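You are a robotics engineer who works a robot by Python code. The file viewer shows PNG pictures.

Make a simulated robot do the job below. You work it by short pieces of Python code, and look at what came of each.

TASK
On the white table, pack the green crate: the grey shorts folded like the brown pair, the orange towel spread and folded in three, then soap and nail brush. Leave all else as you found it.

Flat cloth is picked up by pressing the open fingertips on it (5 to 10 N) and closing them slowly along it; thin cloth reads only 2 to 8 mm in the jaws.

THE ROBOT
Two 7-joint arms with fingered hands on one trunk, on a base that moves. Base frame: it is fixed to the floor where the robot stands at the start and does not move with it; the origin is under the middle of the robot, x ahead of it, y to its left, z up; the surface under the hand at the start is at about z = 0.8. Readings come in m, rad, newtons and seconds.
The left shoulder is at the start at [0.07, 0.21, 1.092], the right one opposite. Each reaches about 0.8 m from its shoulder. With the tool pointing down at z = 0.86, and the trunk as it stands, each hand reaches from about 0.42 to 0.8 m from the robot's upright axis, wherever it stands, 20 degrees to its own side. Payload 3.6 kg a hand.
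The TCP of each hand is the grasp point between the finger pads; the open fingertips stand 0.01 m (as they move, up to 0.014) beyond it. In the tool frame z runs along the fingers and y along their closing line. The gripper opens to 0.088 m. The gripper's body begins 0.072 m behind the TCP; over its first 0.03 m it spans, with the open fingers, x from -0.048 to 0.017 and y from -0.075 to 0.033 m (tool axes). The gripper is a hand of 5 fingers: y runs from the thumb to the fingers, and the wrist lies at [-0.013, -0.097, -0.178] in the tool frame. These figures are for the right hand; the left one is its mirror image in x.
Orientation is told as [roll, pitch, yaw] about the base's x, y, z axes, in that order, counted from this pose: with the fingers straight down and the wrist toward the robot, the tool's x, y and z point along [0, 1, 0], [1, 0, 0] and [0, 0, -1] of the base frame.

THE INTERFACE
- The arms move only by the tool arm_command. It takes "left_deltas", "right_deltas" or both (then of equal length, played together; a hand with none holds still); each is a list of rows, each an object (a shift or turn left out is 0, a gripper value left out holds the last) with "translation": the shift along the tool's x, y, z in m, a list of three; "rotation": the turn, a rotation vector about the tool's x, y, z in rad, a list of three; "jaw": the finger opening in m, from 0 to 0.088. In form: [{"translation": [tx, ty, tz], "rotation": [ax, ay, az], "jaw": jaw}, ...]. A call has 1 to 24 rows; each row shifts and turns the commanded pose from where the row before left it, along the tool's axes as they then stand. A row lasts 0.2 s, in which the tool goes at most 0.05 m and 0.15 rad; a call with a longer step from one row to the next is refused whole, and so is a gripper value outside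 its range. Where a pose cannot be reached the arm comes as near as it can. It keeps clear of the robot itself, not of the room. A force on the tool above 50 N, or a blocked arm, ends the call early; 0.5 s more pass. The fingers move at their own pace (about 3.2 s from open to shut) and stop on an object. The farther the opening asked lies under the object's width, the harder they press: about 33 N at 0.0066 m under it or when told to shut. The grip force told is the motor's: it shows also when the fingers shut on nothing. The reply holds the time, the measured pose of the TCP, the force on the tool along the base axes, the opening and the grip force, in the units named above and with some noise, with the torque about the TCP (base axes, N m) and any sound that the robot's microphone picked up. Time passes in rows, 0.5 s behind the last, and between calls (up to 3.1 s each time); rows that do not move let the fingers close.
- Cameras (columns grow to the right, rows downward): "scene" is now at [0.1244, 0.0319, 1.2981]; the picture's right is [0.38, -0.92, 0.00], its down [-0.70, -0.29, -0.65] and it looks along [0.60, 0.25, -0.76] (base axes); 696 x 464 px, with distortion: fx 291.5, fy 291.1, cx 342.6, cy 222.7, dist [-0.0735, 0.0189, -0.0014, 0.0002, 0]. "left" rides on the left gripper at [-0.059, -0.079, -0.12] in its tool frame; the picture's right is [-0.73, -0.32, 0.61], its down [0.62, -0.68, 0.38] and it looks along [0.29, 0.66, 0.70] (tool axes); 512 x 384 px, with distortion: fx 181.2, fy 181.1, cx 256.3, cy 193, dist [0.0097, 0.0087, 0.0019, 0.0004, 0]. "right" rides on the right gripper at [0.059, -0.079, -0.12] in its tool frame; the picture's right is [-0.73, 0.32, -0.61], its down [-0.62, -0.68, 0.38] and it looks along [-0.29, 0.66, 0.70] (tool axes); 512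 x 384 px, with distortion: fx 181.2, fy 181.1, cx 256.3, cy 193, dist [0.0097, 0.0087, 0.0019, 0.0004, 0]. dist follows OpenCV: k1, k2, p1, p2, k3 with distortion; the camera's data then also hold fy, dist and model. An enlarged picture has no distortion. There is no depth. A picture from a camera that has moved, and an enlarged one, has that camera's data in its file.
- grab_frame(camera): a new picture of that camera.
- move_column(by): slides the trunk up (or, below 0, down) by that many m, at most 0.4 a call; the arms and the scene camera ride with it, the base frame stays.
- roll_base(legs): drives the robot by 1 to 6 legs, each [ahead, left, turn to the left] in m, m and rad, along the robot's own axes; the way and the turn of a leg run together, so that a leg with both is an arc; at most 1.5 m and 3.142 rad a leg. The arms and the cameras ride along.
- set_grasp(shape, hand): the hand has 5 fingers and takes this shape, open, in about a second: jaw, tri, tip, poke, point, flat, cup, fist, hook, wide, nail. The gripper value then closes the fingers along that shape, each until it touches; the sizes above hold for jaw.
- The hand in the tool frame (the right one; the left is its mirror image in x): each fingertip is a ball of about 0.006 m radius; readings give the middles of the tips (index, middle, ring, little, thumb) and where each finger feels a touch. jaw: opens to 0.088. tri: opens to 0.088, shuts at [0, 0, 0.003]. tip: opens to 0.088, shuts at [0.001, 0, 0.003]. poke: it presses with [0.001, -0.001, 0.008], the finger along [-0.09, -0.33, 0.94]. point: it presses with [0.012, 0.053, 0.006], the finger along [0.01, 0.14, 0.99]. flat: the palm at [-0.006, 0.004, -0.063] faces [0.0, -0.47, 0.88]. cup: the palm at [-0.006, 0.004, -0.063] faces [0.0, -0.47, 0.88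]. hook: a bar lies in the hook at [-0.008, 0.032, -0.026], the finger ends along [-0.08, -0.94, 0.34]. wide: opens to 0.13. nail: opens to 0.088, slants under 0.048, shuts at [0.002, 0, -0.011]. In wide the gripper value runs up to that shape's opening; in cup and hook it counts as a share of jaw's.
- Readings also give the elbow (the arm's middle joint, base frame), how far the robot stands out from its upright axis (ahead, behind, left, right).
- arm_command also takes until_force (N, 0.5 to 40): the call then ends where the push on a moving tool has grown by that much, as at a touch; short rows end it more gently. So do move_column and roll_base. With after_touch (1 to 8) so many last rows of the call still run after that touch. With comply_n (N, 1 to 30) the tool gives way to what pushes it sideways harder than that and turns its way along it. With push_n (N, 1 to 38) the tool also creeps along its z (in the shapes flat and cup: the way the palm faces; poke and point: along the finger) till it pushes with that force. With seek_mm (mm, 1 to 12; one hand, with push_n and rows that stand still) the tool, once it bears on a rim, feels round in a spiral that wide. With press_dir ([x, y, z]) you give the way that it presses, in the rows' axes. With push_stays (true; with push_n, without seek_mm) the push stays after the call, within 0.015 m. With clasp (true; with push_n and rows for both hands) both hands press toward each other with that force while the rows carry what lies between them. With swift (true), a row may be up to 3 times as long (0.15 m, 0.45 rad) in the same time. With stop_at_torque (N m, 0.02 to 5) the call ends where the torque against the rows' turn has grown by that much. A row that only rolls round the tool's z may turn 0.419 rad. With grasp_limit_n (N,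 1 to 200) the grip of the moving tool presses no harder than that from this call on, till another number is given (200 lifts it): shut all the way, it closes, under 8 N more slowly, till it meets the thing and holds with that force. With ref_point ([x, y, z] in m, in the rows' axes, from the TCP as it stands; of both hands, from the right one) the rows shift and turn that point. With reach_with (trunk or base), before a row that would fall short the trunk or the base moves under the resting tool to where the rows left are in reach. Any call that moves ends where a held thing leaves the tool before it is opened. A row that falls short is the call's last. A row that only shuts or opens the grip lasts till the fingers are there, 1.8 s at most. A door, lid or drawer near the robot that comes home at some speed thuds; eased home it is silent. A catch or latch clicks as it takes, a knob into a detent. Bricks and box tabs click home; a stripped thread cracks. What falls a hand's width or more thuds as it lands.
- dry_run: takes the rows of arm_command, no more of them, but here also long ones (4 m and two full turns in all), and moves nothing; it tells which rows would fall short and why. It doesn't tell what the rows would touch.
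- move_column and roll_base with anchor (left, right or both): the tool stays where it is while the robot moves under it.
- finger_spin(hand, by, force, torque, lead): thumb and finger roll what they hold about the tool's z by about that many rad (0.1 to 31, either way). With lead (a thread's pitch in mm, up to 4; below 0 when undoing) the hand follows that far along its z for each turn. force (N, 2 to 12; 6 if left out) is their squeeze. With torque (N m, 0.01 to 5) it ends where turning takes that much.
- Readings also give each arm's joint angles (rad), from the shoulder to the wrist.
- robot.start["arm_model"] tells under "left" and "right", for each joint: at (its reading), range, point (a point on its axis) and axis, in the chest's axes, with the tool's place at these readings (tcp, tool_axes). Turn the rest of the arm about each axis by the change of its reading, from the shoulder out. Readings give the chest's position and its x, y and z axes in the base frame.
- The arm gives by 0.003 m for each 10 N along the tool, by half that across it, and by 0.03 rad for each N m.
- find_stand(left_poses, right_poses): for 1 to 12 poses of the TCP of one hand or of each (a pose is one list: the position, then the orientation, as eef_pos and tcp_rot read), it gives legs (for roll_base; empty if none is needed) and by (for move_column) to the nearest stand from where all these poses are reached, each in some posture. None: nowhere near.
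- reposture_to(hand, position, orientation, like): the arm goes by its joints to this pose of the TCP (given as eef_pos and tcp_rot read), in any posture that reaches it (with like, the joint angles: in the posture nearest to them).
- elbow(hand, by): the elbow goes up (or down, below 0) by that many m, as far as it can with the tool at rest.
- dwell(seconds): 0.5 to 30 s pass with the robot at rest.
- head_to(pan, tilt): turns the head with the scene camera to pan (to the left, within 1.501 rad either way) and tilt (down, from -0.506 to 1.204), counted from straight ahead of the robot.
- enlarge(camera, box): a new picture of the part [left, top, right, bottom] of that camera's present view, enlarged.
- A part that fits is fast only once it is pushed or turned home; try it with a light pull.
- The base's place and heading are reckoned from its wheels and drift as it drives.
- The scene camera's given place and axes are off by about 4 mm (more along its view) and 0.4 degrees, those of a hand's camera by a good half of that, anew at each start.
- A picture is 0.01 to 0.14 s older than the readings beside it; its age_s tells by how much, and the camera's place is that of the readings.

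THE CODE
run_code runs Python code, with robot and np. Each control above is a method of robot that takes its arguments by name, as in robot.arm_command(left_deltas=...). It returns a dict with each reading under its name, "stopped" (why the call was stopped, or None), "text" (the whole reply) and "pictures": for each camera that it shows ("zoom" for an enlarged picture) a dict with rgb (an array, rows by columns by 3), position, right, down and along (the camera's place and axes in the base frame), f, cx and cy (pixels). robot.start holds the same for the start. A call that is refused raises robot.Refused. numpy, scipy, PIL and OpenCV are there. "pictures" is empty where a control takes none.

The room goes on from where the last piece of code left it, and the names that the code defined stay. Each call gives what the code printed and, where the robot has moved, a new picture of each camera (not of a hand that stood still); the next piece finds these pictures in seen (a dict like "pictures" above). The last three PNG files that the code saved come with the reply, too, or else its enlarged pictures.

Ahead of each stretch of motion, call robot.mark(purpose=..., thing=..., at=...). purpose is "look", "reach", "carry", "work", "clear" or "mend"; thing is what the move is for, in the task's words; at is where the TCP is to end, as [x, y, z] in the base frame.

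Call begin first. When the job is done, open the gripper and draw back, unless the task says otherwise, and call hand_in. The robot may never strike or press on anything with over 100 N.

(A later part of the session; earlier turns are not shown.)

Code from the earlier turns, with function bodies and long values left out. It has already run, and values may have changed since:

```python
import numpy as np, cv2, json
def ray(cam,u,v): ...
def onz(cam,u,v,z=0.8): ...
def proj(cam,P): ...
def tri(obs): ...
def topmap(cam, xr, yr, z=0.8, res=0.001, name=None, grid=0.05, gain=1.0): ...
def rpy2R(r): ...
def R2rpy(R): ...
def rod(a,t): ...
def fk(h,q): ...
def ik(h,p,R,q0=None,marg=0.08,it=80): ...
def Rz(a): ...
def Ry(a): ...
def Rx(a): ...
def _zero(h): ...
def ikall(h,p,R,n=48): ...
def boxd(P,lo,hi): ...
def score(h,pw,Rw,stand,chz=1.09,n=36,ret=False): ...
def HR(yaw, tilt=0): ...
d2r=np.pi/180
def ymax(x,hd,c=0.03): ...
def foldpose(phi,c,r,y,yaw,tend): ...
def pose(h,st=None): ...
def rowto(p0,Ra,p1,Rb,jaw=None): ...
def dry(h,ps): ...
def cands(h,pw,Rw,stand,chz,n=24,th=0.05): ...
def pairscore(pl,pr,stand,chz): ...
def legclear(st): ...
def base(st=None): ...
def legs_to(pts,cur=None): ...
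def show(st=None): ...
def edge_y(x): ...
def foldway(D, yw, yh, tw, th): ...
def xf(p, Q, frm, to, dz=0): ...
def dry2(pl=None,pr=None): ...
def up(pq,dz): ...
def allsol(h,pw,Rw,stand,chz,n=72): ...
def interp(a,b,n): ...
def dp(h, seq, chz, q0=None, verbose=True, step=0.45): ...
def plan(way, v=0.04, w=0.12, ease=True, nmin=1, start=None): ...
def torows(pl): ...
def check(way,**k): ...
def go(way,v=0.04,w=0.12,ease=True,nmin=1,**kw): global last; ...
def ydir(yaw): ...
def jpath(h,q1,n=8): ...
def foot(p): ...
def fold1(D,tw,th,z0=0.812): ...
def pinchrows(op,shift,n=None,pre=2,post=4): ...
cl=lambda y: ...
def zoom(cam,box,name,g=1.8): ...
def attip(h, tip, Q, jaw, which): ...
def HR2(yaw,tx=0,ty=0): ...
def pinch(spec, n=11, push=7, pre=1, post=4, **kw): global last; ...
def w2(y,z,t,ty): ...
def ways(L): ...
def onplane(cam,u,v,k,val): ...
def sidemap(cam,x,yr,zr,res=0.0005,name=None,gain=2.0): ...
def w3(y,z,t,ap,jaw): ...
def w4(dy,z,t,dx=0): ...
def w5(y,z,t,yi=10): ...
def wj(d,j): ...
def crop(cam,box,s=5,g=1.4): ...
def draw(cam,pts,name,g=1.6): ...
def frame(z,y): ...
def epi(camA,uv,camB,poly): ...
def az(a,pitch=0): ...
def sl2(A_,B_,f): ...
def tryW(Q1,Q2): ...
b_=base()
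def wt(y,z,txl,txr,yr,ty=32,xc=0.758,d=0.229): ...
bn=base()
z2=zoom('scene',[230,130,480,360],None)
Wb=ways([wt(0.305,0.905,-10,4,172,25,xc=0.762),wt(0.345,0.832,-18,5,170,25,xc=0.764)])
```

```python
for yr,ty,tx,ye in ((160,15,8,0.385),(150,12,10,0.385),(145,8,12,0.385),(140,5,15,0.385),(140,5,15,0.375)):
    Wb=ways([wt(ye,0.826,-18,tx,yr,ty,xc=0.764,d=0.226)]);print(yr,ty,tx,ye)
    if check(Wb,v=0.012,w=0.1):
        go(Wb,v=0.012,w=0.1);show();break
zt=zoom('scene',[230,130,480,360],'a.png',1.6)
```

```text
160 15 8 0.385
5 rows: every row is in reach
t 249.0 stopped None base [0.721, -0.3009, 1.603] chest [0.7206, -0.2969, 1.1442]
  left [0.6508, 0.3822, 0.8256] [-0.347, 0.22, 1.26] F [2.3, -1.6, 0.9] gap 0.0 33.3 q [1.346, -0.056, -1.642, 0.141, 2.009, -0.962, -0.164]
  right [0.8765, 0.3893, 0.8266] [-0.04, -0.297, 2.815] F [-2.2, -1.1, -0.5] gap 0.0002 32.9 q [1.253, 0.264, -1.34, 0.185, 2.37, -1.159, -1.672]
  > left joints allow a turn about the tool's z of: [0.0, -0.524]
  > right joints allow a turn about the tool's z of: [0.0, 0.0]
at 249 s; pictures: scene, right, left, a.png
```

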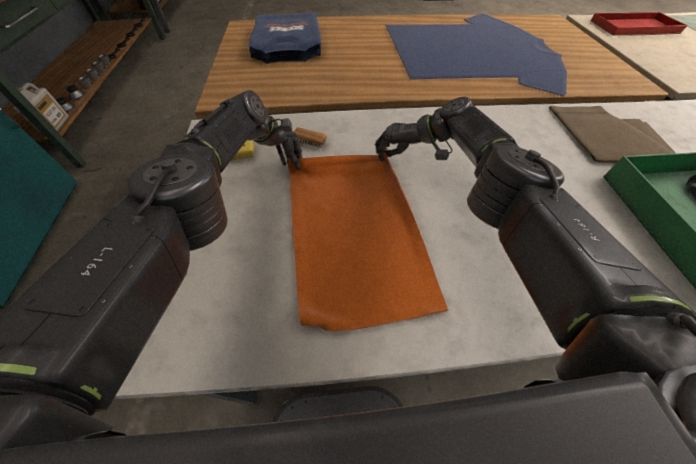

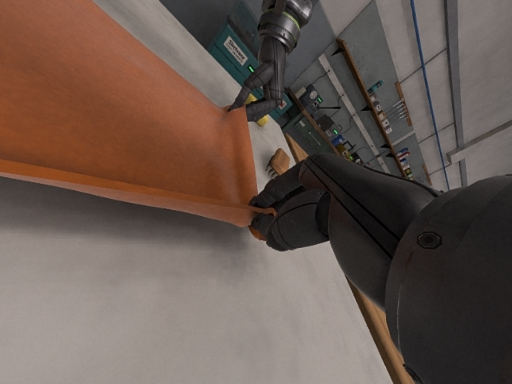

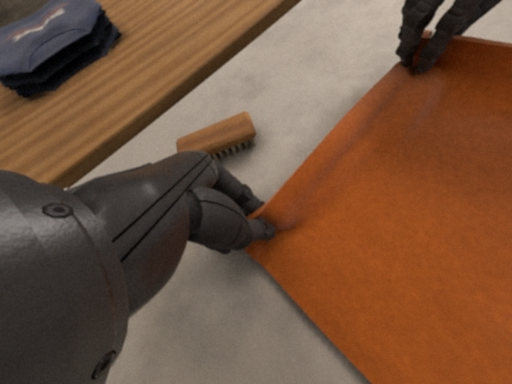

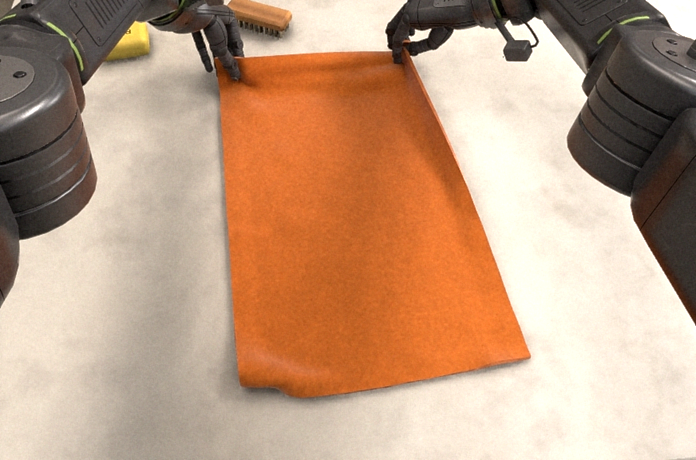

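```python
robot.mark(purpose='clear',thing='orange towel',at=[0.88,0.2,0.95])
pL,QLc=pose('left');pR,QRc=pose('right')
go({'left':[(pL+[0,-0.002,0.002],QLc,0.05)],'right':[(pR+[0.004,-0.004,0.002],QRc,0.05)]},nmin=7,ease=False)
Cn=np.array([0.815,-0.455,94*d2r]);b_=base()
hl=xf([0.69,0.0,0.95],HR2(68*d2r,0),Cn,b_);hr=xf([0.90,0.02,0.95],HR2(122*d2r,0),Cn,b_)
W_={'left':[(pL+[-0.003,0,0.05],HR2(72*d2r,-8*d2r,-10*d2r),0.05),(pL+[-0.02,-0.07,0.11],HR2(70*d2r,0),0.05),(*hl,0.045)],
    'right':[(pR+[0.008,-0.005,0.05],QRc,0.05),(pR+[0,-0.07,0.11],HR2(145*d2r,5*d2r,8*d2r),0.05),(*hr,0.045)]}
if check(W_,v=0.035):
    go(W_,v=0.035)
    robot.mark(purpose='reach',thing='orange towel, near edge',at=[0.9,0.0,0.815])
    last=robot.roll_base(legs=legs_to([Cn]));show()
```

```text
10 rows: every row is in reach
t 257.1 stopped None base [0.8086, -0.455, 1.638] chest [0.8119, -0.4533, 1.1444]
  left [0.688, -0.0032, 0.9514] [0.005, -0.002, 1.187] F [-0.2, -0.7, 0.0] gap 0.0446 0.1 q [2.026, 0.768, -2.136, 2.244, 1.016, -0.88, 1.265]
  right [0.8978, 0.017, 0.9515] [-0.007, -0.003, 2.129] F [-0.2, -0.1, -0.2] gap 0.0445 0.0 q [1.939, 0.894, -2.044, 2.232, 1.054, -0.89, 1.065]
at 257 s; pictures: scene, right, left
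```

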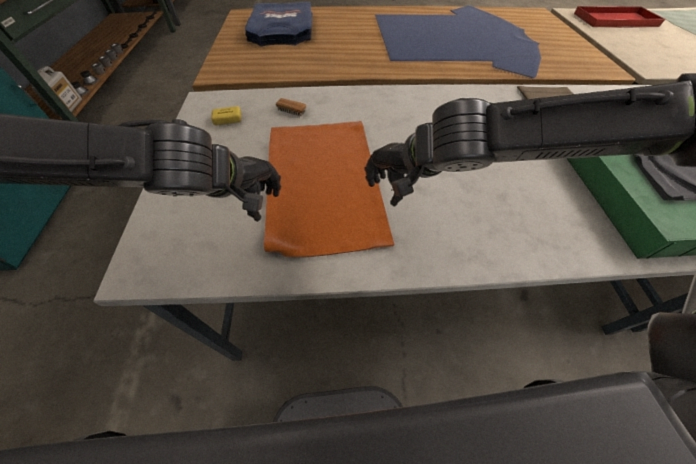

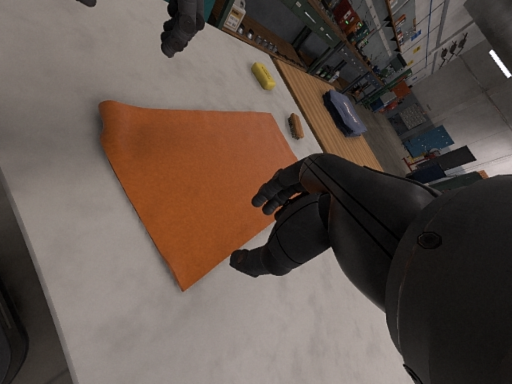

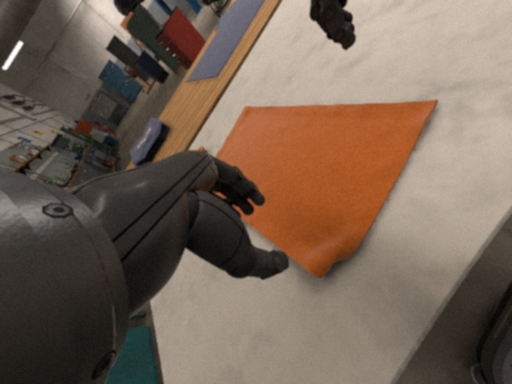

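```python
s20=seen['scene'];r20=seen['right'];l20=seen['left']
zt=zoom('scene',[225,110,445,270],None)
topmap(zt,(0.58,0.98),(-0.1,0.5),z=0.805,res=0.0008,grid=0.05,gain=1.4,name='a.png')
zl=zoom('left',[280,210,390,295],'b.png',1.6)
print('near R',tri([(s20,394,245),(r20,183,291),(l20,437,100)]))
print('far L',tri([(s20,270,127),(r20,271,113)]));print('far R',tri([(s20,361,121),(l20,245,107)]))
print('near L',tri([(s20,265,250),(r20,100,103),(l20,321,277)]))
for c_,uv in ((s20,(394,245)),(r20,(183,291)),(l20,(437,100)),(s20,(270,127)),(r20,(271,113)),(s20,(361,121)),(l20,(245,107))):print(onz(c_,*uv,0.805).round(3))
```

```text
near R (array([ 0.93230941, -0.012681  ,  0.81356325]), [0.0028, 0.0032, 0.0018])
far L (array([0.60490096, 0.45853304, 0.77638928]), [0.0031, 0.0031])
far R (array([0.88925083, 0.39994007, 0.82410807]), [0.0047, 0.0047])
near L (array([ 0.6588639 , -0.01624175,  0.81218364]), [0.0029, 0.0043, 0.0046])
[ 0.931 -0.009  0.805]
[ 0.936 -0.008  0.805]
[ 0.94  -0.012  0.805]
[0.615 0.414 0.805]
[0.632 0.411 0.805]
[0.89  0.434 0.805]
[0.903 0.429 0.805]
at 257 s; pictures: a.png, b.png
```

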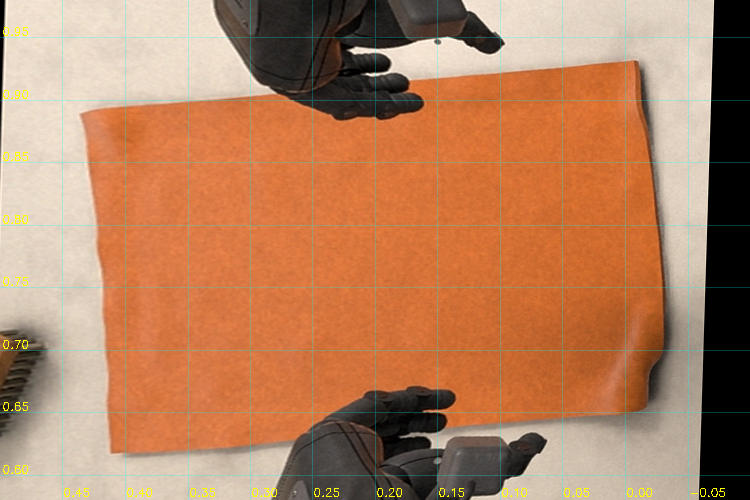

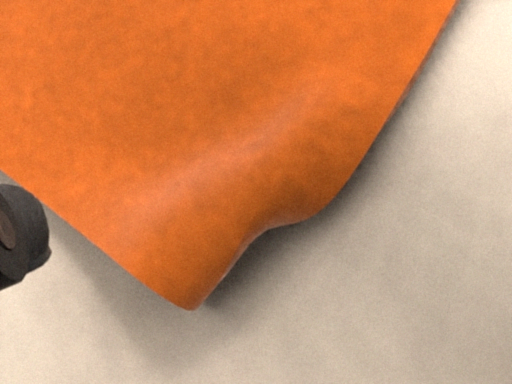

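```python
TA=94.6*d2r;u_=ydir(TA);v_=np.array([u_[1],-u_[0],0]);T0=np.array([0.795,-0.0245,0])
def tp(s,l,z): return T0+u_*s+v_*l+[0,0,z]
def HT(dyaw,tx=0,ty=0): return Rz(TA-np.pi/2)@HR2((90+dyaw)*d2r,tx*d2r,ty*d2r)
lL,lR=-0.075,0.088
for dyw in (12,18,24):
    gL=attip('left',tp(-0.009,lL-0.01,0.810),HT(-dyw,3),0.05,'t');gR=attip('right',tp(-0.009,lR+0.012,0.810),HT(dyw,3),0.05,'t')
    F=[(0.046,0.812,6),(0.055,0.85,0),(0.095,0.885,-10),(0.14,0.897,-17),(0.19,0.878,-24),(0.224,0.835,-28)]
    W_={'left':[(gL[0]+[0,0,0.05],gL[1],0.05),gL]+[(tp(s,lL,z),HT(-dyw,t)) for s,z,t in F],'right':[(gR[0]+[0,0,0.05],gR[1],0.05),gR]+[(tp(s,lR,z),HT(dyw,t)) for s,z,t in F]}
    print(dyw)
    if check(W_,v=0.025):
        robot.mark(purpose='reach',thing='orange towel, near edge',at=gR[0].tolist())
        go({h:W_[h][:2] for h in W_},v=0.03)
        last=robot.arm_command(left_deltas=[{}]*8,right_deltas=[{}]*8,push_n=6);show();break
```

```text
12
18 rows: left hand would fall short: row 18 (row 18: the arm is stretched; short by 0.006 m and 0.0 rad; the last pose is in reach with the trunk moved by -0.05 m; with reach_with the robot looks for a place from which the rows are in reach)
right hand would fall short: row 18 (row 18: the arm is stretched; short by 0.003 m and 0.0 rad; the last pose is in reach with the trunk moved by -0.05 m; with reach_with the robot looks for a place from which the rows are in reach)
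18
18 rows: left hand would fall short: row 18 (row 18: the arm is stretched; short by 0.008 m and 0.017 rad; the last pose is in reach with the trunk moved by -0.05 m; with reach_with the robot looks for a place from which the rows are in reach)
right hand would fall short: row 18 (row 18: the arm is stretched; short by 0.005 m and 0.0 rad; the last pose is in reach with the trunk moved by -0.05 m; with reach_with the robot looks for a place from which the rows are in reach)
24
18 rows: left hand would fall short: row 18 (row 18: the arm is stretched; short by 0.012 m and 0.017 rad; the last pose is in reach with the trunk moved by -0.1 m; with reach_with the robot looks for a place from which the rows are in reach)
right hand would fall short: row 18 (row 18: the arm is stretched; short by 0.011 m and 0.017 rad; the last pose is in reach with the trunk moved by -0.1 m; with reach_with the robot looks for a place from which the rows are in reach)
at 257 s; pictures: scene
```

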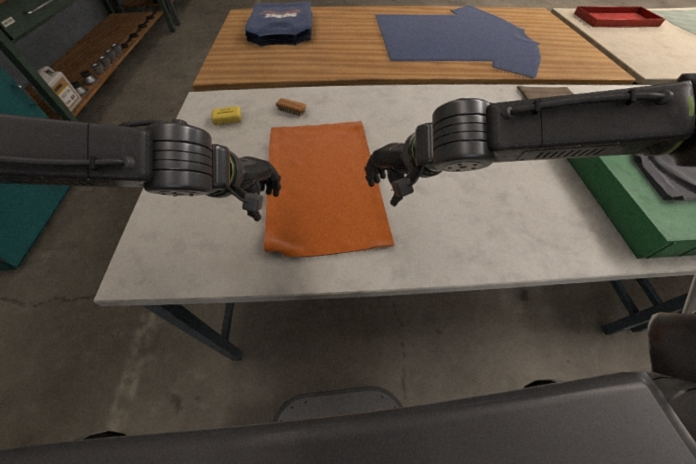

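```python
dyw=12
gL=attip('left',tp(-0.009,lL-0.008,0.810),HT(-dyw,3),0.05,'t');gR=attip('right',tp(-0.007,lR+0.008,0.810),HT(dyw,3),0.05,'t')
F=[(0.046,0.812,6),(0.058,0.85,0),(0.095,0.885,-10),(0.14,0.897,-17),(0.19,0.878,-22),(0.222,0.835,-23)]
W_={'left':[(gL[0]+[0,0,0.05],gL[1],0.05),gL]+[(tp(s,lL,z),HT(-dyw,t)) for s,z,t in F],'right':[(gR[0]+[0,0,0.05],gR[1],0.05),gR]+[(tp(s,lR,z),HT(dyw,t)) for s,z,t in F]}
if check(W_,v=0.025):
    robot.mark(purpose='reach',thing='orange towel, near edge',at=gR[0].tolist())
    go({h:W_[h][:2] for h in W_},v=0.03)
    last=robot.arm_command(left_deltas=[{}]*8,right_deltas=[{}]*8,push_n=6);show()
```

```text
18 rows: every row is in reach
t 261.7 stopped None base [0.8087, -0.455, 1.638] chest [0.8114, -0.4528, 1.1436]
  left [0.7174, -0.0085, 0.8117] [0.01, -0.052, 1.442] F [-0.8, -0.1, 4.3] gap 0.0491 0.1 q [1.587, 0.543, -2.166, 2.133, 0.461, -1.147, 1.831]
  right [0.8819, 0.0078, 0.8109] [-0.011, -0.051, 1.862] F [1.0, 0.6, 5.8] gap 0.0517 0.0 q [1.517, 0.723, -2.093, 2.157, 0.422, -1.086, 1.662]
  > left_mean force: [-0.24, -0.2, 4.48]
  > left_touch: [-, -, -, -, [-0.0028, -0.0353, 0.0089]]
  > right_mean force: [0.46, 0.15, 4.5]
  > right_touch: [-, -, -, -, [0.0033, -0.0351, 0.0097]]
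  > left joints allow a turn about the tool's z of: [1.047, -1.745]
  > right joints allow a turn about the tool's z of: [1.571, -0.873]
at 262 s; pictures: scene, right, left
```

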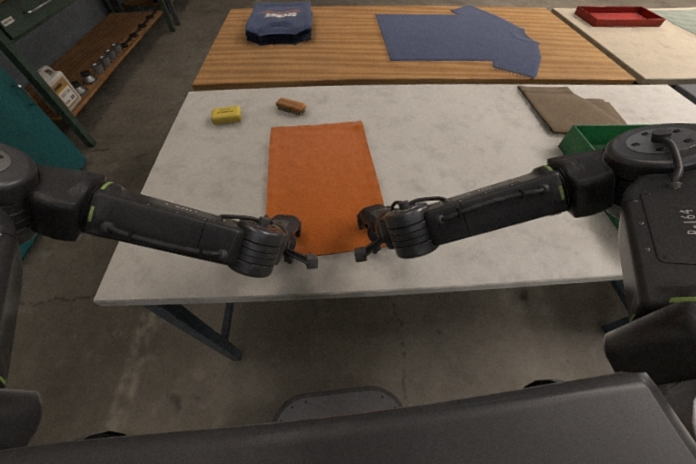

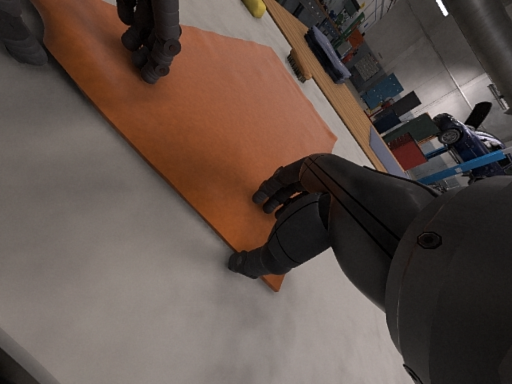

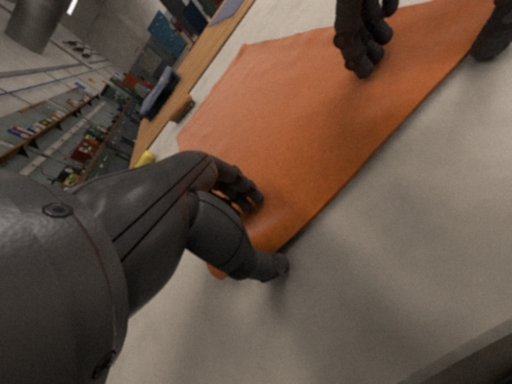

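```python
robot.mark(purpose='work',thing='fold the near third of the orange towel',at=tp(0.222,lR,0.835).tolist())
pinch({'left':(0.021,-0.04,-0.001),'right':(0.021,-0.04,-0.001)},n=11,push=7)
def tl(p): return float((p-T0)@u_),float((p-T0)@v_)
(sL,lL),(sR,lR)=tl(pose('left')[0]),tl(pose('right')[0]);print(sL,lL,sR,lR)
def wf(s,z,t,j=None): return {'left':(tp(s,lL,z),HT(-dyw,t),j),'right':(tp(s,lR,z),HT(dyw,t),j)}
go(ways([wf(0.058,0.85,0)]),v=0.015);show()
```

```text
t 265.5 stopped None base [0.8086, -0.455, 1.638] chest [0.8112, -0.4541, 1.1436]
  left [0.72, 0.0118, 0.8107] [0.007, -0.089, 1.438] F [-0.6, -1.1, 7.0] gap 0.0074 33.2 q [1.569, 0.532, -2.15, 2.068, 0.433, -1.114, 1.815]
  right [0.875, 0.0274, 0.8092] [-0.009, -0.098, 1.867] F [-0.8, -1.0, 8.2] gap 0.0072 32.9 q [1.492, 0.703, -2.073, 2.094, 0.377, -1.052, 1.66]
  > left_mean force: [-0.52, -1.4, 7.75]
  > right_mean force: [-0.1, -1.39, 7.25]
  > left joints allow a turn about the tool's z of: [1.047, -1.745]
  > right joints allow a turn about the tool's z of: [1.745, -0.873]
left [[-0.0058, 0.0088, 0.0013], [0.009, 0.0118, 0.0042], [0.0232, 0.0064, 0.0003], [0.0363, 0.0078, -0.0095], [-0.0019, 0.0016, -0.0023]]
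right [[0.0045, 0.0096, 0.0028], [-0.0101, 0.0099, 0.0023], [-0.0229, 0.0063, -0.0003], [-0.0357, 0.0067, -0.0091], [0.0007, -0.0029, 0.0003]]
0.04219799261262618 -0.07184719493108102 0.04531690984557053 0.0839046344491675
t 266.9 stopped None base [0.8087, -0.4551, 1.638] chest [0.8114, -0.4518, 1.1443]
  left [0.7188, 0.0279, 0.8484] [0.0, -0.002, 1.445] F [0.1, -0.1, -0.4] gap 0.0045 32.7 q [1.698, 0.536, -2.117, 2.039, 0.703, -1.042, 1.681]
  right [0.8752, 0.0407, 0.8462] [0.002, 0.009, 1.852] F [-0.1, 0.0, 0.1] gap 0.0043 33.1 q [1.616, 0.698, -2.032, 2.065, 0.686, -1.028, 1.511]
  > left joints allow a turn about the tool's z of: [0.873, -2.094]
  > right joints allow a turn about the tool's z of: [2.094, -0.698]
at 267 s; pictures: scene, right, left
```

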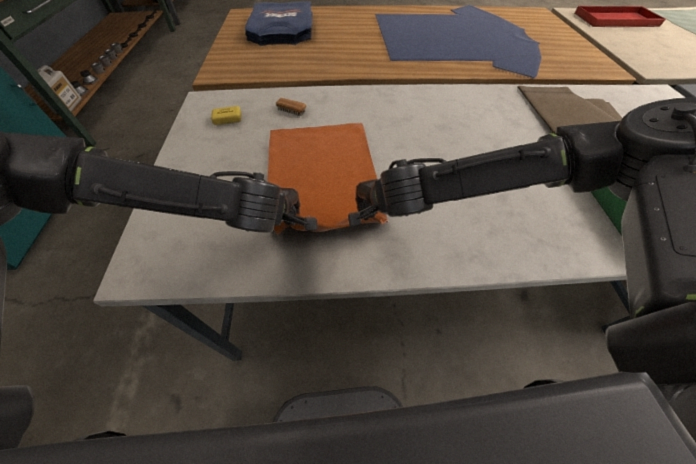

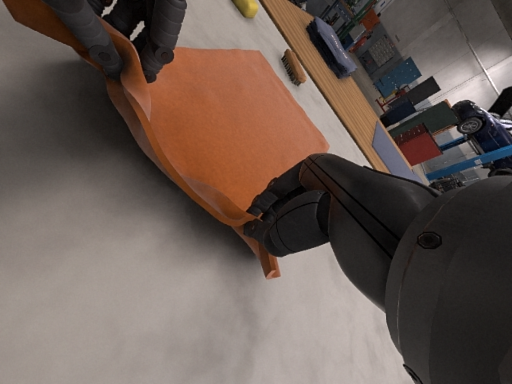

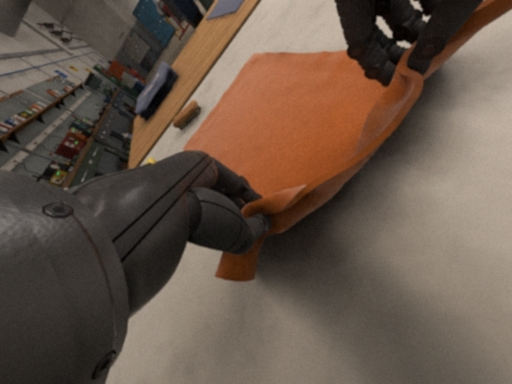

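```python
def faredge():
    z=zoom('scene',[255,105,385,160],None);im=z['rgb'].astype(int)
    m=(im[...,0]-im[...,2]>55)&(im[...,0]>im[...,1]*1.45)
    n,lab,st,_=cv2.connectedComponentsWithStats(m.astype(np.uint8));k=1+np.argmax(st[1:,4]);m=lab==k
    cols=np.where(m.any(0))[0];out=[]
    for f in (0.25,0.5,0.75):
        c=int(cols[0]+(cols[-1]-cols[0])*f);out.append(tl(onz(z,c,np.argmax(m[:,c]),0.806)))
    return np.round(out,3)
fe=faredge();print(fe)
sh=float(np.mean(fe[:,0]))-0.445;print('shift',sh)
sh=float(np.clip(sh,-0.02,0))
W_=ways([wf(0.092+sh,0.882,-10),wf(0.14+sh,0.895,-17),wf(0.19+sh,0.877,-23),wf(0.224+sh,0.835,-27)])
if check(W_,v=0.018):
    go(W_,v=0.018);show();print(faredge())
    zt=zoom('scene',[225,110,445,270],'a.png',1.6)
```

```text
[[ 0.434 -0.071]
 [ 0.434  0.01 ]
 [ 0.439  0.092]]
shift -0.00933333333333336
13 rows: every row is in reach
t 270.9 stopped None base [0.8086, -0.4551, 1.638] chest [0.8111, -0.4506, 1.1436]
  left [0.7057, 0.1843, 0.8338] [-0.099, 0.459, 1.417] F [1.1, -1.3, 1.1] gap 0.0043 33.3 q [1.463, 0.068, -1.85, 0.571, 1.782, -1.119, 0.318]
  right [0.8607, 0.1963, 0.8352] [0.103, 0.452, 1.887] F [-1.7, -0.5, 2.3] gap 0.0041 33.0 q [1.463, 0.159, -1.812, 0.641, 1.752, -1.119, 0.272]
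  > left joints allow a turn about the tool's z of: [0.175, -0.524]
  > right joints allow a turn about the tool's z of: [0.698, -0.349]
[[ 0.434 -0.024]
 [ 0.435  0.042]
 [ 0.232  0.08 ]]
at 271 s; pictures: scene, right, left, a.png
```

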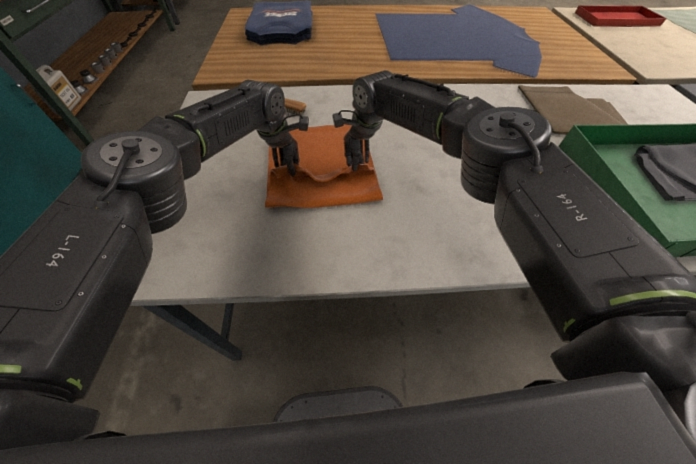

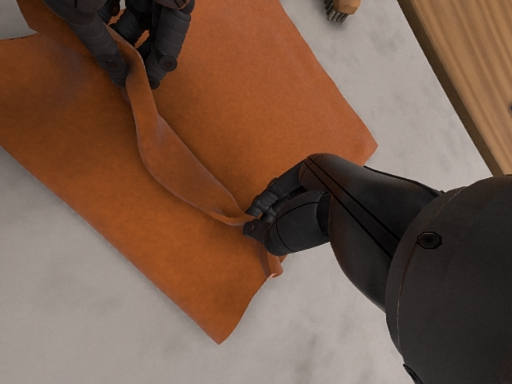

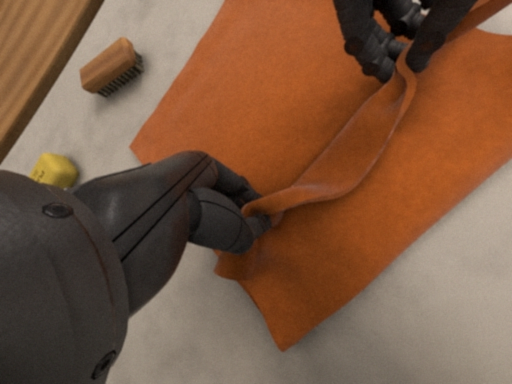

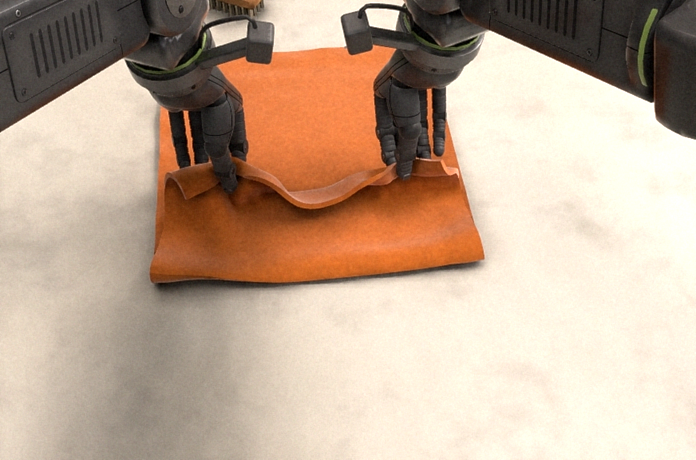

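```python
for n,obs in (('fold R',[(zt,484,258),(seen['right'],220,344)]),('fold L',[(zt,151,280),(seen['left'],283,350)])):
    p,e=tri(obs);print(n,np.round(tl(p),3),p[2].round(3),e)
print([np.round(tl(onz(zt,u,v,0.812)),3) for u,v in ((151,280),(300,283),(484,258))])
```

```text
fold R [0.131 0.139] 0.811 [0.0037, 0.0037]
fold L [ 0.135 -0.142] 0.813 [0.0001, 0.0001]
[array([ 0.136, -0.142]), array([ 0.119, -0.02 ]), array([0.129, 0.135])]
at 271 s; pictures: none, as the robot has not moved
```

```python
s0=0.224+sh
W1=ways([wf(s0+0.012,0.834,-18,0.045)])
W2=ways([wf(s0+0.045,0.83,-6,0.045),wf(s0+0.075,0.83,3,0.045),wf(s0+0.085,0.86,5,0.05),wf(s0+0.05,0.92,2,0.05)])
if check({h:W1[h]+W2[h] for h in W1},v=0.015):
    robot.mark(purpose='clear',thing='orange towel',at=W2['right'][-1][0].tolist())
    go(W1,nmin=7,ease=False);go(W2,v=0.016);show()
    zt=zoom('scene',[225,110,445,270],'a.png',1.6)
```

```text
14 rows: every row is in reach
t 276.4 stopped None base [0.8086, -0.4551, 1.638] chest [0.8113, -0.4509, 1.1442]
  left [0.7027, 0.2337, 0.9206] [0.016, -0.038, 1.442] F [0.0, -0.7, -0.3] gap 0.049 0.0 q [1.737, 0.265, -2.066, 1.131, 1.363, -0.726, 0.892]
  right [0.8575, 0.2453, 0.9209] [-0.009, -0.042, 1.857] F [0.2, 0.1, -0.4] gap 0.05 0.0 q [1.71, 0.361, -2.004, 1.166, 1.346, -0.724, 0.801]
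  > left joints allow a turn about the tool's z of: [0.873, -1.047]
  > right joints allow a turn about the tool's z of: [1.222, -0.873]
at 276 s; pictures: scene, right, left, a.png
```

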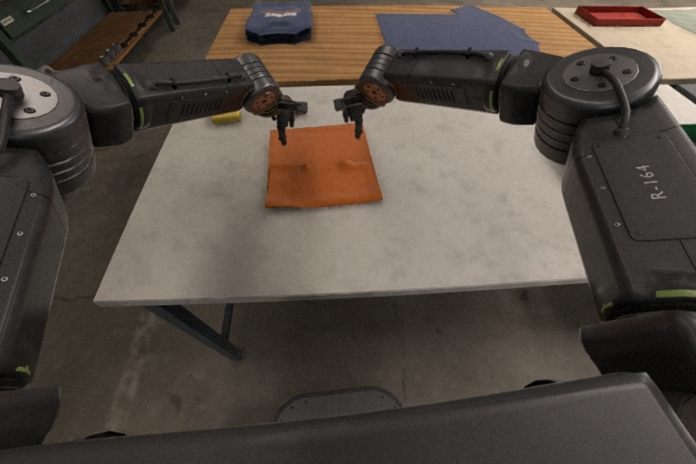

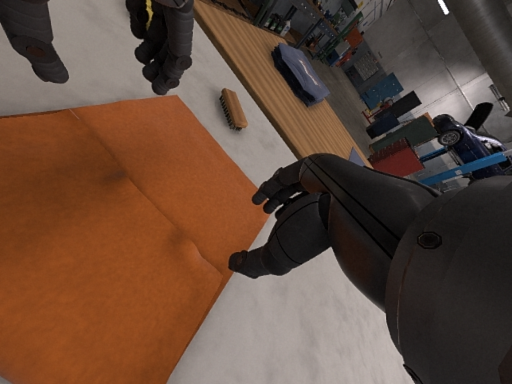

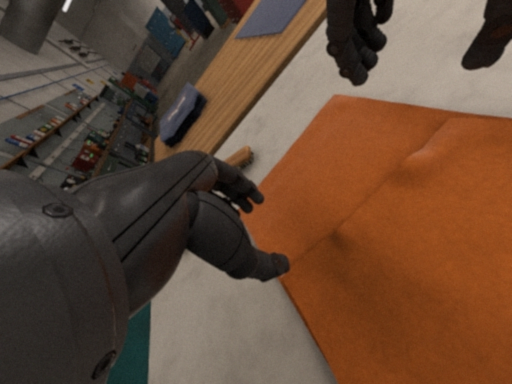

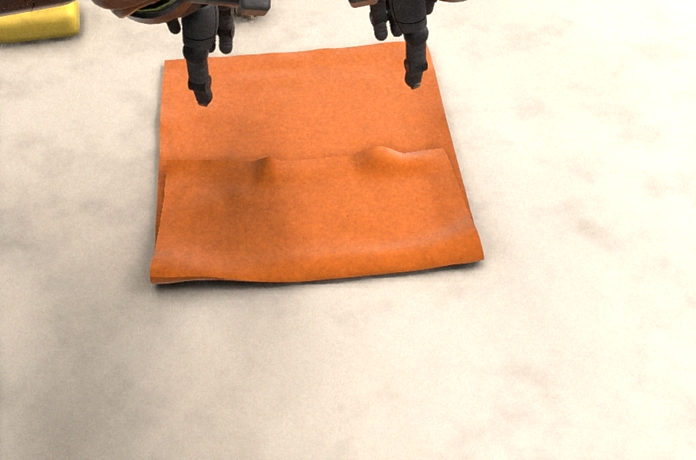

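```python
robot.mark(purpose='reach',thing='orange towel, far edge',at=tp(0.415,0.085,0.815).tolist())
b_=base();last=robot.roll_base(legs=legs_to([b_+0.17*u_]));show()
s21=seen['scene']
zt=zoom('scene',[240,130,440,310],'b.png',1.6)
topmap(zt,(0.58,0.98),(0.05,0.55),z=0.807,res=0.0008,grid=0.05,gain=1.4,name='a.png');
```

```text
t 279.0 stopped None base [0.7946, -0.2891, 1.639] chest [0.7982, -0.283, 1.1442]
  left [0.6906, 0.4009, 0.9201] [0.012, -0.033, 1.44] F [0.2, -0.6, 0.5] gap 0.049 0.1 q [1.737, 0.267, -2.063, 1.131, 1.368, -0.73, 0.887]
  right [0.8458, 0.4133, 0.9204] [-0.009, -0.04, 1.857] F [0.4, -0.2, -0.8] gap 0.05 0.0 q [1.709, 0.361, -2.002, 1.164, 1.347, -0.724, 0.796]
at 279 s; pictures: scene, right, left, b.png, a.png
```

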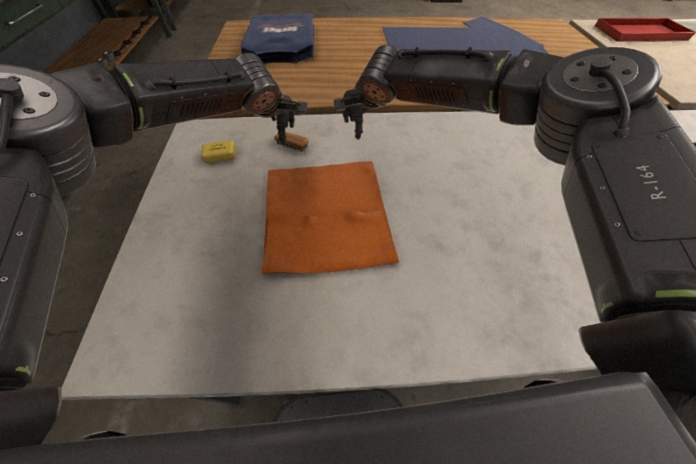

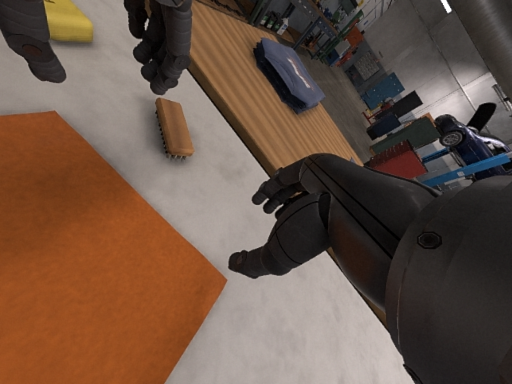

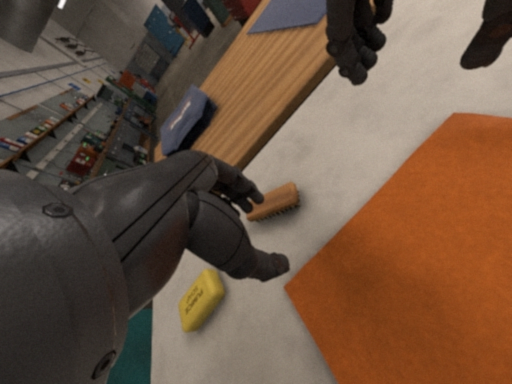

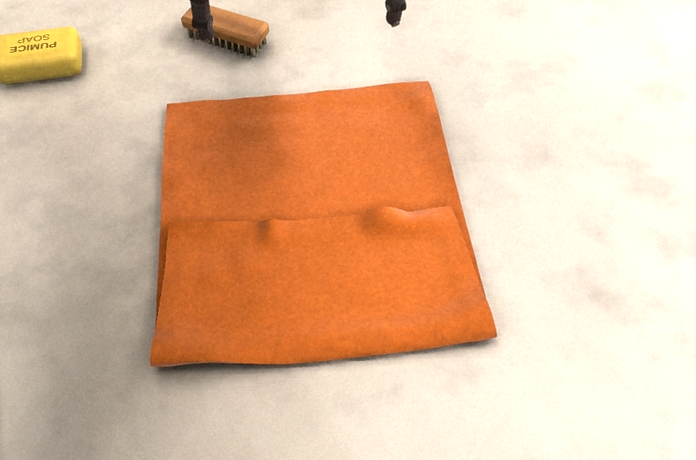

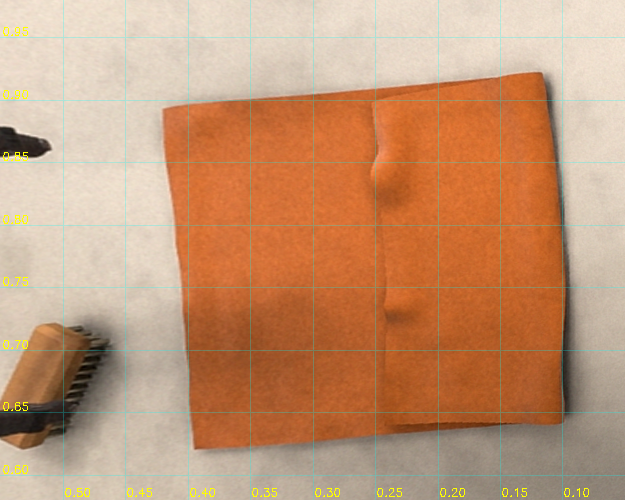

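```python
print([np.round(tl(p),3) for p in (onz(seen['right'],227,280,0.805),onz(seen['left'],284,288,0.805),onz(s21,268,170,0.805),onz(s21,373,161,0.805))])
lL,lR=-0.08,0.085
gL=attip('left',tp(0.443,lL+0.008,0.810),HT(-dyw,-3),0.05,'f');gR=attip('right',tp(0.446,lR-0.008,0.810),HT(dyw,-3),0.05,'f')
F=[(0.375,0.85,2),(0.335,0.885,14),(0.29,0.897,24),(0.245,0.88,32),(0.21,0.843,36)]
W_={'left':[(gL[0]+[0,0,0.05],gL[1],0.05),gL]+[(tp(s,lL,z),HT(-dyw,t)) for s,z,t in F],'right':[(gR[0]+[0,0,0.05],gR[1],0.05),gR]+[(tp(s,lR,z),HT(dyw,t)) for s,z,t in F]}
if check(W_,v=0.025):
    go({h:W_[h][:2] for h in W_},v=0.028)
    last=robot.arm_command(left_deltas=[{}]*8,right_deltas=[{}]*8,push_n=6);show()
```

```text
[array([0.436, 0.142]), array([ 0.43 , -0.135]), array([ 0.267, -0.143]), array([0.269, 0.136])]
16 rows: every row is in reach
t 282.9 stopped None base [0.7946, -0.289, 1.639] chest [0.7985, -0.2852, 1.1448]
  left [0.6839, 0.3808, 0.8122] [-0.01, 0.044, 1.44] F [0.1, -0.5, 7.0] gap 0.05 0.1 q [1.539, 0.234, -2.101, 1.025, 1.335, -0.623, 0.885]
  right [0.845, 0.3964, 0.8099] [0.012, 0.042, 1.855] F [1.0, -0.1, 6.1] gap 0.0509 0.0 q [1.503, 0.288, -2.035, 1.009, 1.34, -0.62, 0.771]
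  > left_mean force: [-0.05, -0.28, 4.92]
  > left_touch: [[-0.0085, 0.0331, 0.0107], [0.0089, 0.0301, 0.0097], -, -, -]
  > right_mean force: [0.29, -0.86, 4.61]
  > right_touch: [-, [-0.0095, 0.0296, 0.0103], -, -, -]
  > left joints allow a turn about the tool's z of: [0.873, -1.047]
  > right joints allow a turn about the tool's z of: [1.047, -0.175]
at 283 s; pictures: scene, right, left
```

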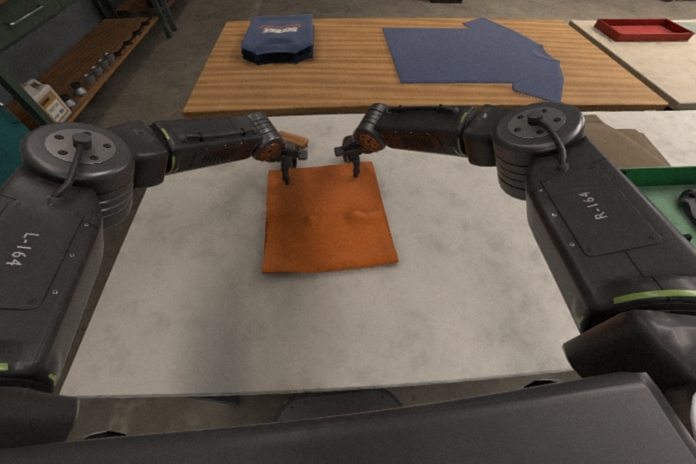

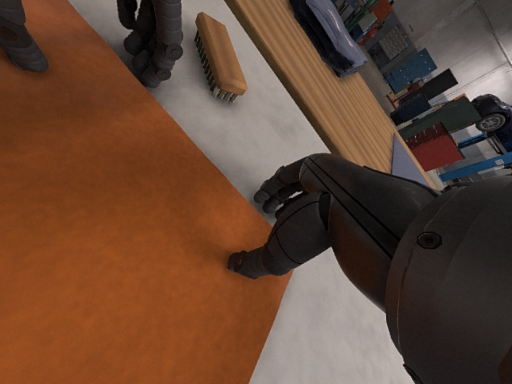

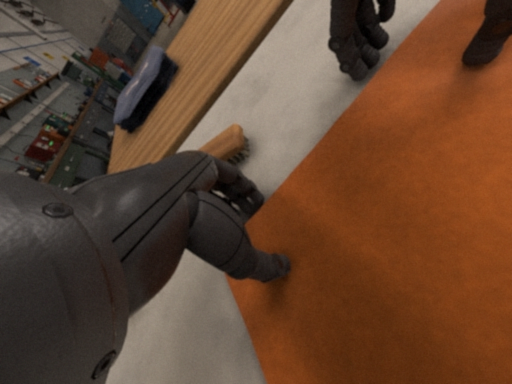

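```python
robot.mark(purpose='work',thing='fold the far third of the orange towel',at=tp(0.21,lR,0.843).tolist())
pinch({'left':(-0.024,0.02,-0.001),'right':(-0.024,0.02,-0.001)},n=11,push=7)
(sL,lL),(sR,lR)=tl(pose('left')[0]),tl(pose('right')[0]);print(sL,lL,sR,lR)
go(ways([wf(0.37,0.85,2)]),v=0.015);show()
zt=zoom('scene',[240,130,440,310],'b.png',1.6)
```

```text
t 286.4 stopped None base [0.7946, -0.289, 1.639] chest [0.7982, -0.2853, 1.1448]
  left [0.6808, 0.3569, 0.811] [-0.012, 0.063, 1.44] F [0.8, 0.9, 8.2] gap 0.0086 32.7 q [1.571, 0.295, -2.119, 1.175, 1.251, -0.646, 1.0]
  right [0.8506, 0.3728, 0.8087] [0.016, 0.063, 1.864] F [-2.1, 0.6, 7.1] gap 0.0092 32.8 q [1.531, 0.356, -2.051, 1.161, 1.265, -0.641, 0.871]
  > left_mean force: [1.53, 1.18, 7.55]
  > left_touch: [[-0.0079, 0.0129, 0.009], -, -, -, -]
  > right_mean force: [-2.13, 0.53, 7.01]
  > right_touch: [[0.0078, 0.012, 0.0091], -, -, -, -]
  > left joints allow a turn about the tool's z of: [0.349, -1.222]
  > right joints allow a turn about the tool's z of: [1.222, -0.175]
left [[-0.0054, 0.0127, 0.0028], [0.0098, 0.0099, 0.0016], [0.0237, 0.0074, 0.0008], [0.0354, 0.0078, -0.0113], [-0.0011, -0.0003, -0.0015]]
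right [[0.0047, 0.0122, 0.0031], [-0.0095, 0.0096, 0.0024], [-0.0233, 0.0068, 0.0007], [-0.036, 0.0079, -0.0109], [-0.0002, -0.0008, -0.0006]]
0.38933018140156833 -0.08324427818067677 0.39156118821798247 0.08728393827802292
t 288.1 stopped None base [0.7946, -0.2891, 1.639] chest [0.7983, -0.2834, 1.1447]
  left [0.6829, 0.337, 0.8468] [0.007, -0.031, 1.44] F [1.3, 0.1, 0.4] gap 0.007 33.2 q [1.663, 0.396, -2.115, 1.45, 0.977, -0.719, 1.281]
  right [0.853, 0.351, 0.8466] [-0.01, -0.024, 1.859] F [-1.0, 0.2, -0.2] gap 0.0061 32.9 q [1.625, 0.471, -2.051, 1.452, 0.99, -0.717, 1.155]
  > left joints allow a turn about the tool's z of: [0.349, -1.571]
  > right joints allow a turn about the tool's z of: [1.571, -0.349]
at 288 s; pictures: scene, right, left, b.png
```

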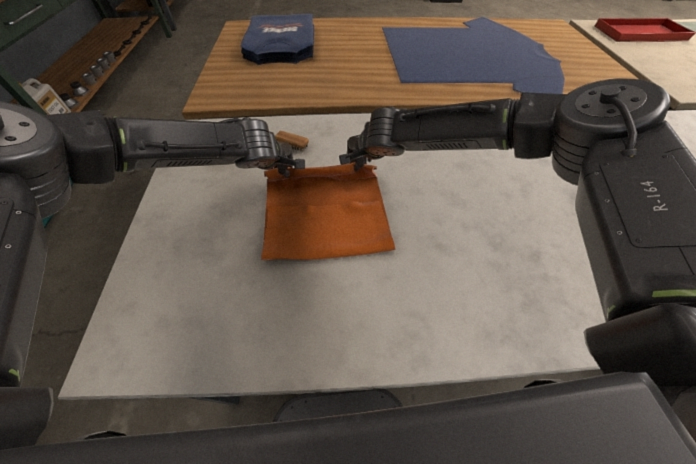

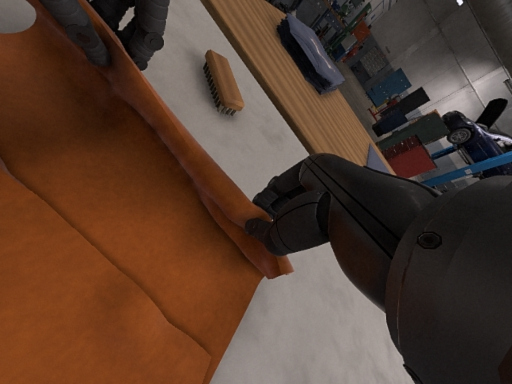

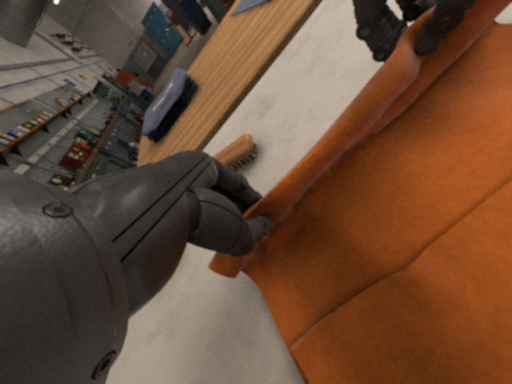

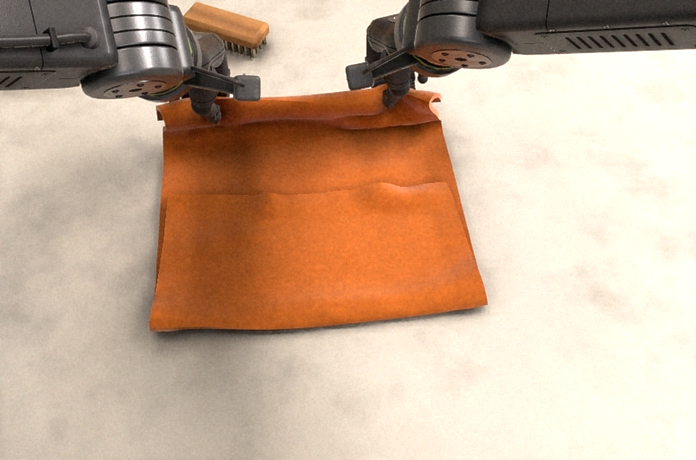

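```python
bel=[tl(onz(zt,u,v,0.812))[0] for u,v in ((150,329),(320,326),(487,304))]
inn=[tl(onz(zt,u,v,0.809))[0] for u,v in ((168,195),(320,192),(447,182))]
print(np.round(bel,3),np.round(inn,3))
s_in=float(np.mean(inn));sh2=s_in-0.272;print(sh2)
s_b2=s_in+0.013                 # outer side of the second fold
ln=0.388-s_b2-0.012             # cloth between that fold and the pinch
s_end=s_b2-ln+0.008;print(s_b2,ln,s_end)
c_=(0.39+s_end)/2;r_=(0.39-s_end)/2
W_=ways([wf(c_+r_*0.5,0.812+r_*0.85,14),wf(c_,0.815+r_*0.95,24),wf(c_-r_*0.55,0.82+r_*0.75,32),wf(s_end,0.843,38)])
if check(W_,v=0.016):
    go(W_,v=0.016);show()
    zt=zoom('scene',[240,150,440,330],'b.png',1.6)
```

```text
[0.167 0.154 0.159] [0.309 0.296 0.295]
0.028117766685125833
0.31311776668512586 0.06288223331487415 0.25823553337025174
10 rows: every row is in reach
t 291.5 stopped None base [0.7946, -0.2891, 1.639] chest [0.7984, -0.2845, 1.1445]
  left [0.6915, 0.2259, 0.8427] [0.159, -0.642, 1.391] F [0.2, 1.5, 1.5] gap 0.0067 33.4 q [1.297, 0.606, -2.046, 2.058, -0.311, -1.405, 1.831]
  right [0.8612, 0.2402, 0.8418] [-0.159, -0.651, 1.911] F [0.3, 0.7, -3.5] gap 0.0047 33.3 q [1.279, 0.709, -2.033, 2.073, -0.377, -1.309, 1.822]
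  > left joints allow a turn about the tool's z of: [1.571, 0.0]
  > right joints allow a turn about the tool's z of: [0.175, -1.571]
at 291 s; pictures: scene, right, left, b.png
```

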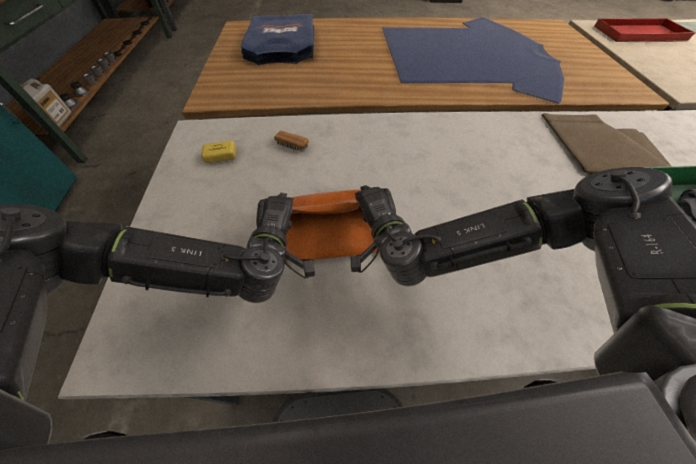

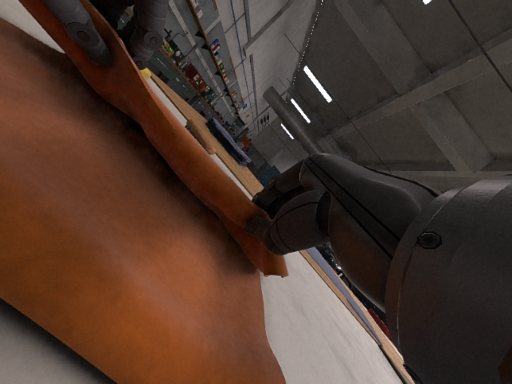

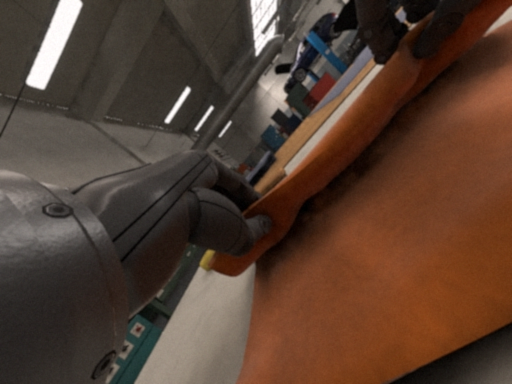

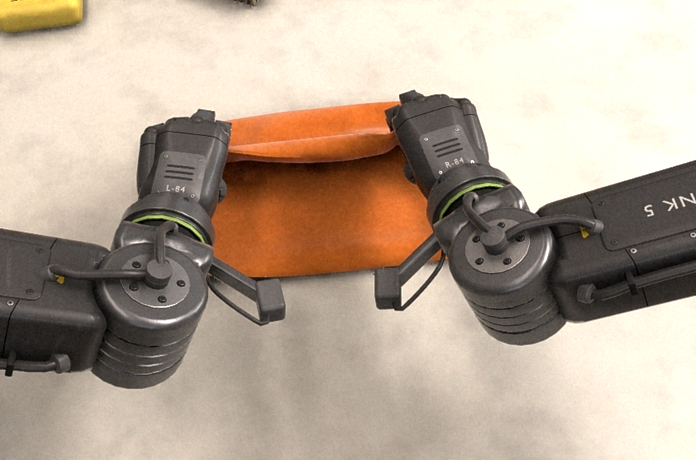

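```python
print([np.round(tl(onz(zt,u,v,0.825)),3) for u,v in ((240,121),(310,108),(390,101))])
W1=ways([wf(s_end-0.012,0.84,22,0.045)])
W2=ways([wf(s_end-0.04,0.832,6,0.045),wf(s_end-0.075,0.833,-2,0.045),wf(s_end-0.092,0.84,-3,0.045),wf(s_end-0.085,0.88,-3,0.05),wf(s_end-0.02,0.935,-3,0.055)])
for h,sg in (('left',-1),('right',1)):
    p,Q,j=W2[h][-1];W2[h][-1]=(p+sg*0.05*v_,Q,j)
if check({h:W1[h]+W2[h] for h in W1},v=0.015):
    robot.mark(purpose='clear',thing='orange towel',at=W2['right'][-1][0].tolist())
    go(W1,nmin=7,ease=False);go(W2,v=0.016);show()
    zt=zoom('scene',[240,150,440,330],'b.png',1.6)
```

```text
[array([ 0.314, -0.065]), array([0.323, 0.001]), array([0.323, 0.077])]
19 rows: every row is in reach
t 297.8 stopped None base [0.7946, -0.2891, 1.639] chest [0.7983, -0.2844, 1.1437]
  left [0.6433, 0.2028, 0.9351] [-0.009, 0.051, 1.443] F [0.6, -0.4, 0.4] gap 0.0551 0.0 q [1.765, 0.817, -1.883, 2.098, 1.025, -1.107, 1.262]
  right [0.9121, 0.2246, 0.9345] [0.012, 0.051, 1.862] F [-0.1, -0.4, 0.1] gap 0.0545 0.1 q [1.759, 0.899, -1.881, 2.091, 1.047, -1.054, 1.148]
  > left joints allow a turn about the tool's z of: [2.094, -1.745]
  > right joints allow a turn about the tool's z of: [1.745, -2.094]
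at 298 s; pictures: scene, right, left, b.png
```

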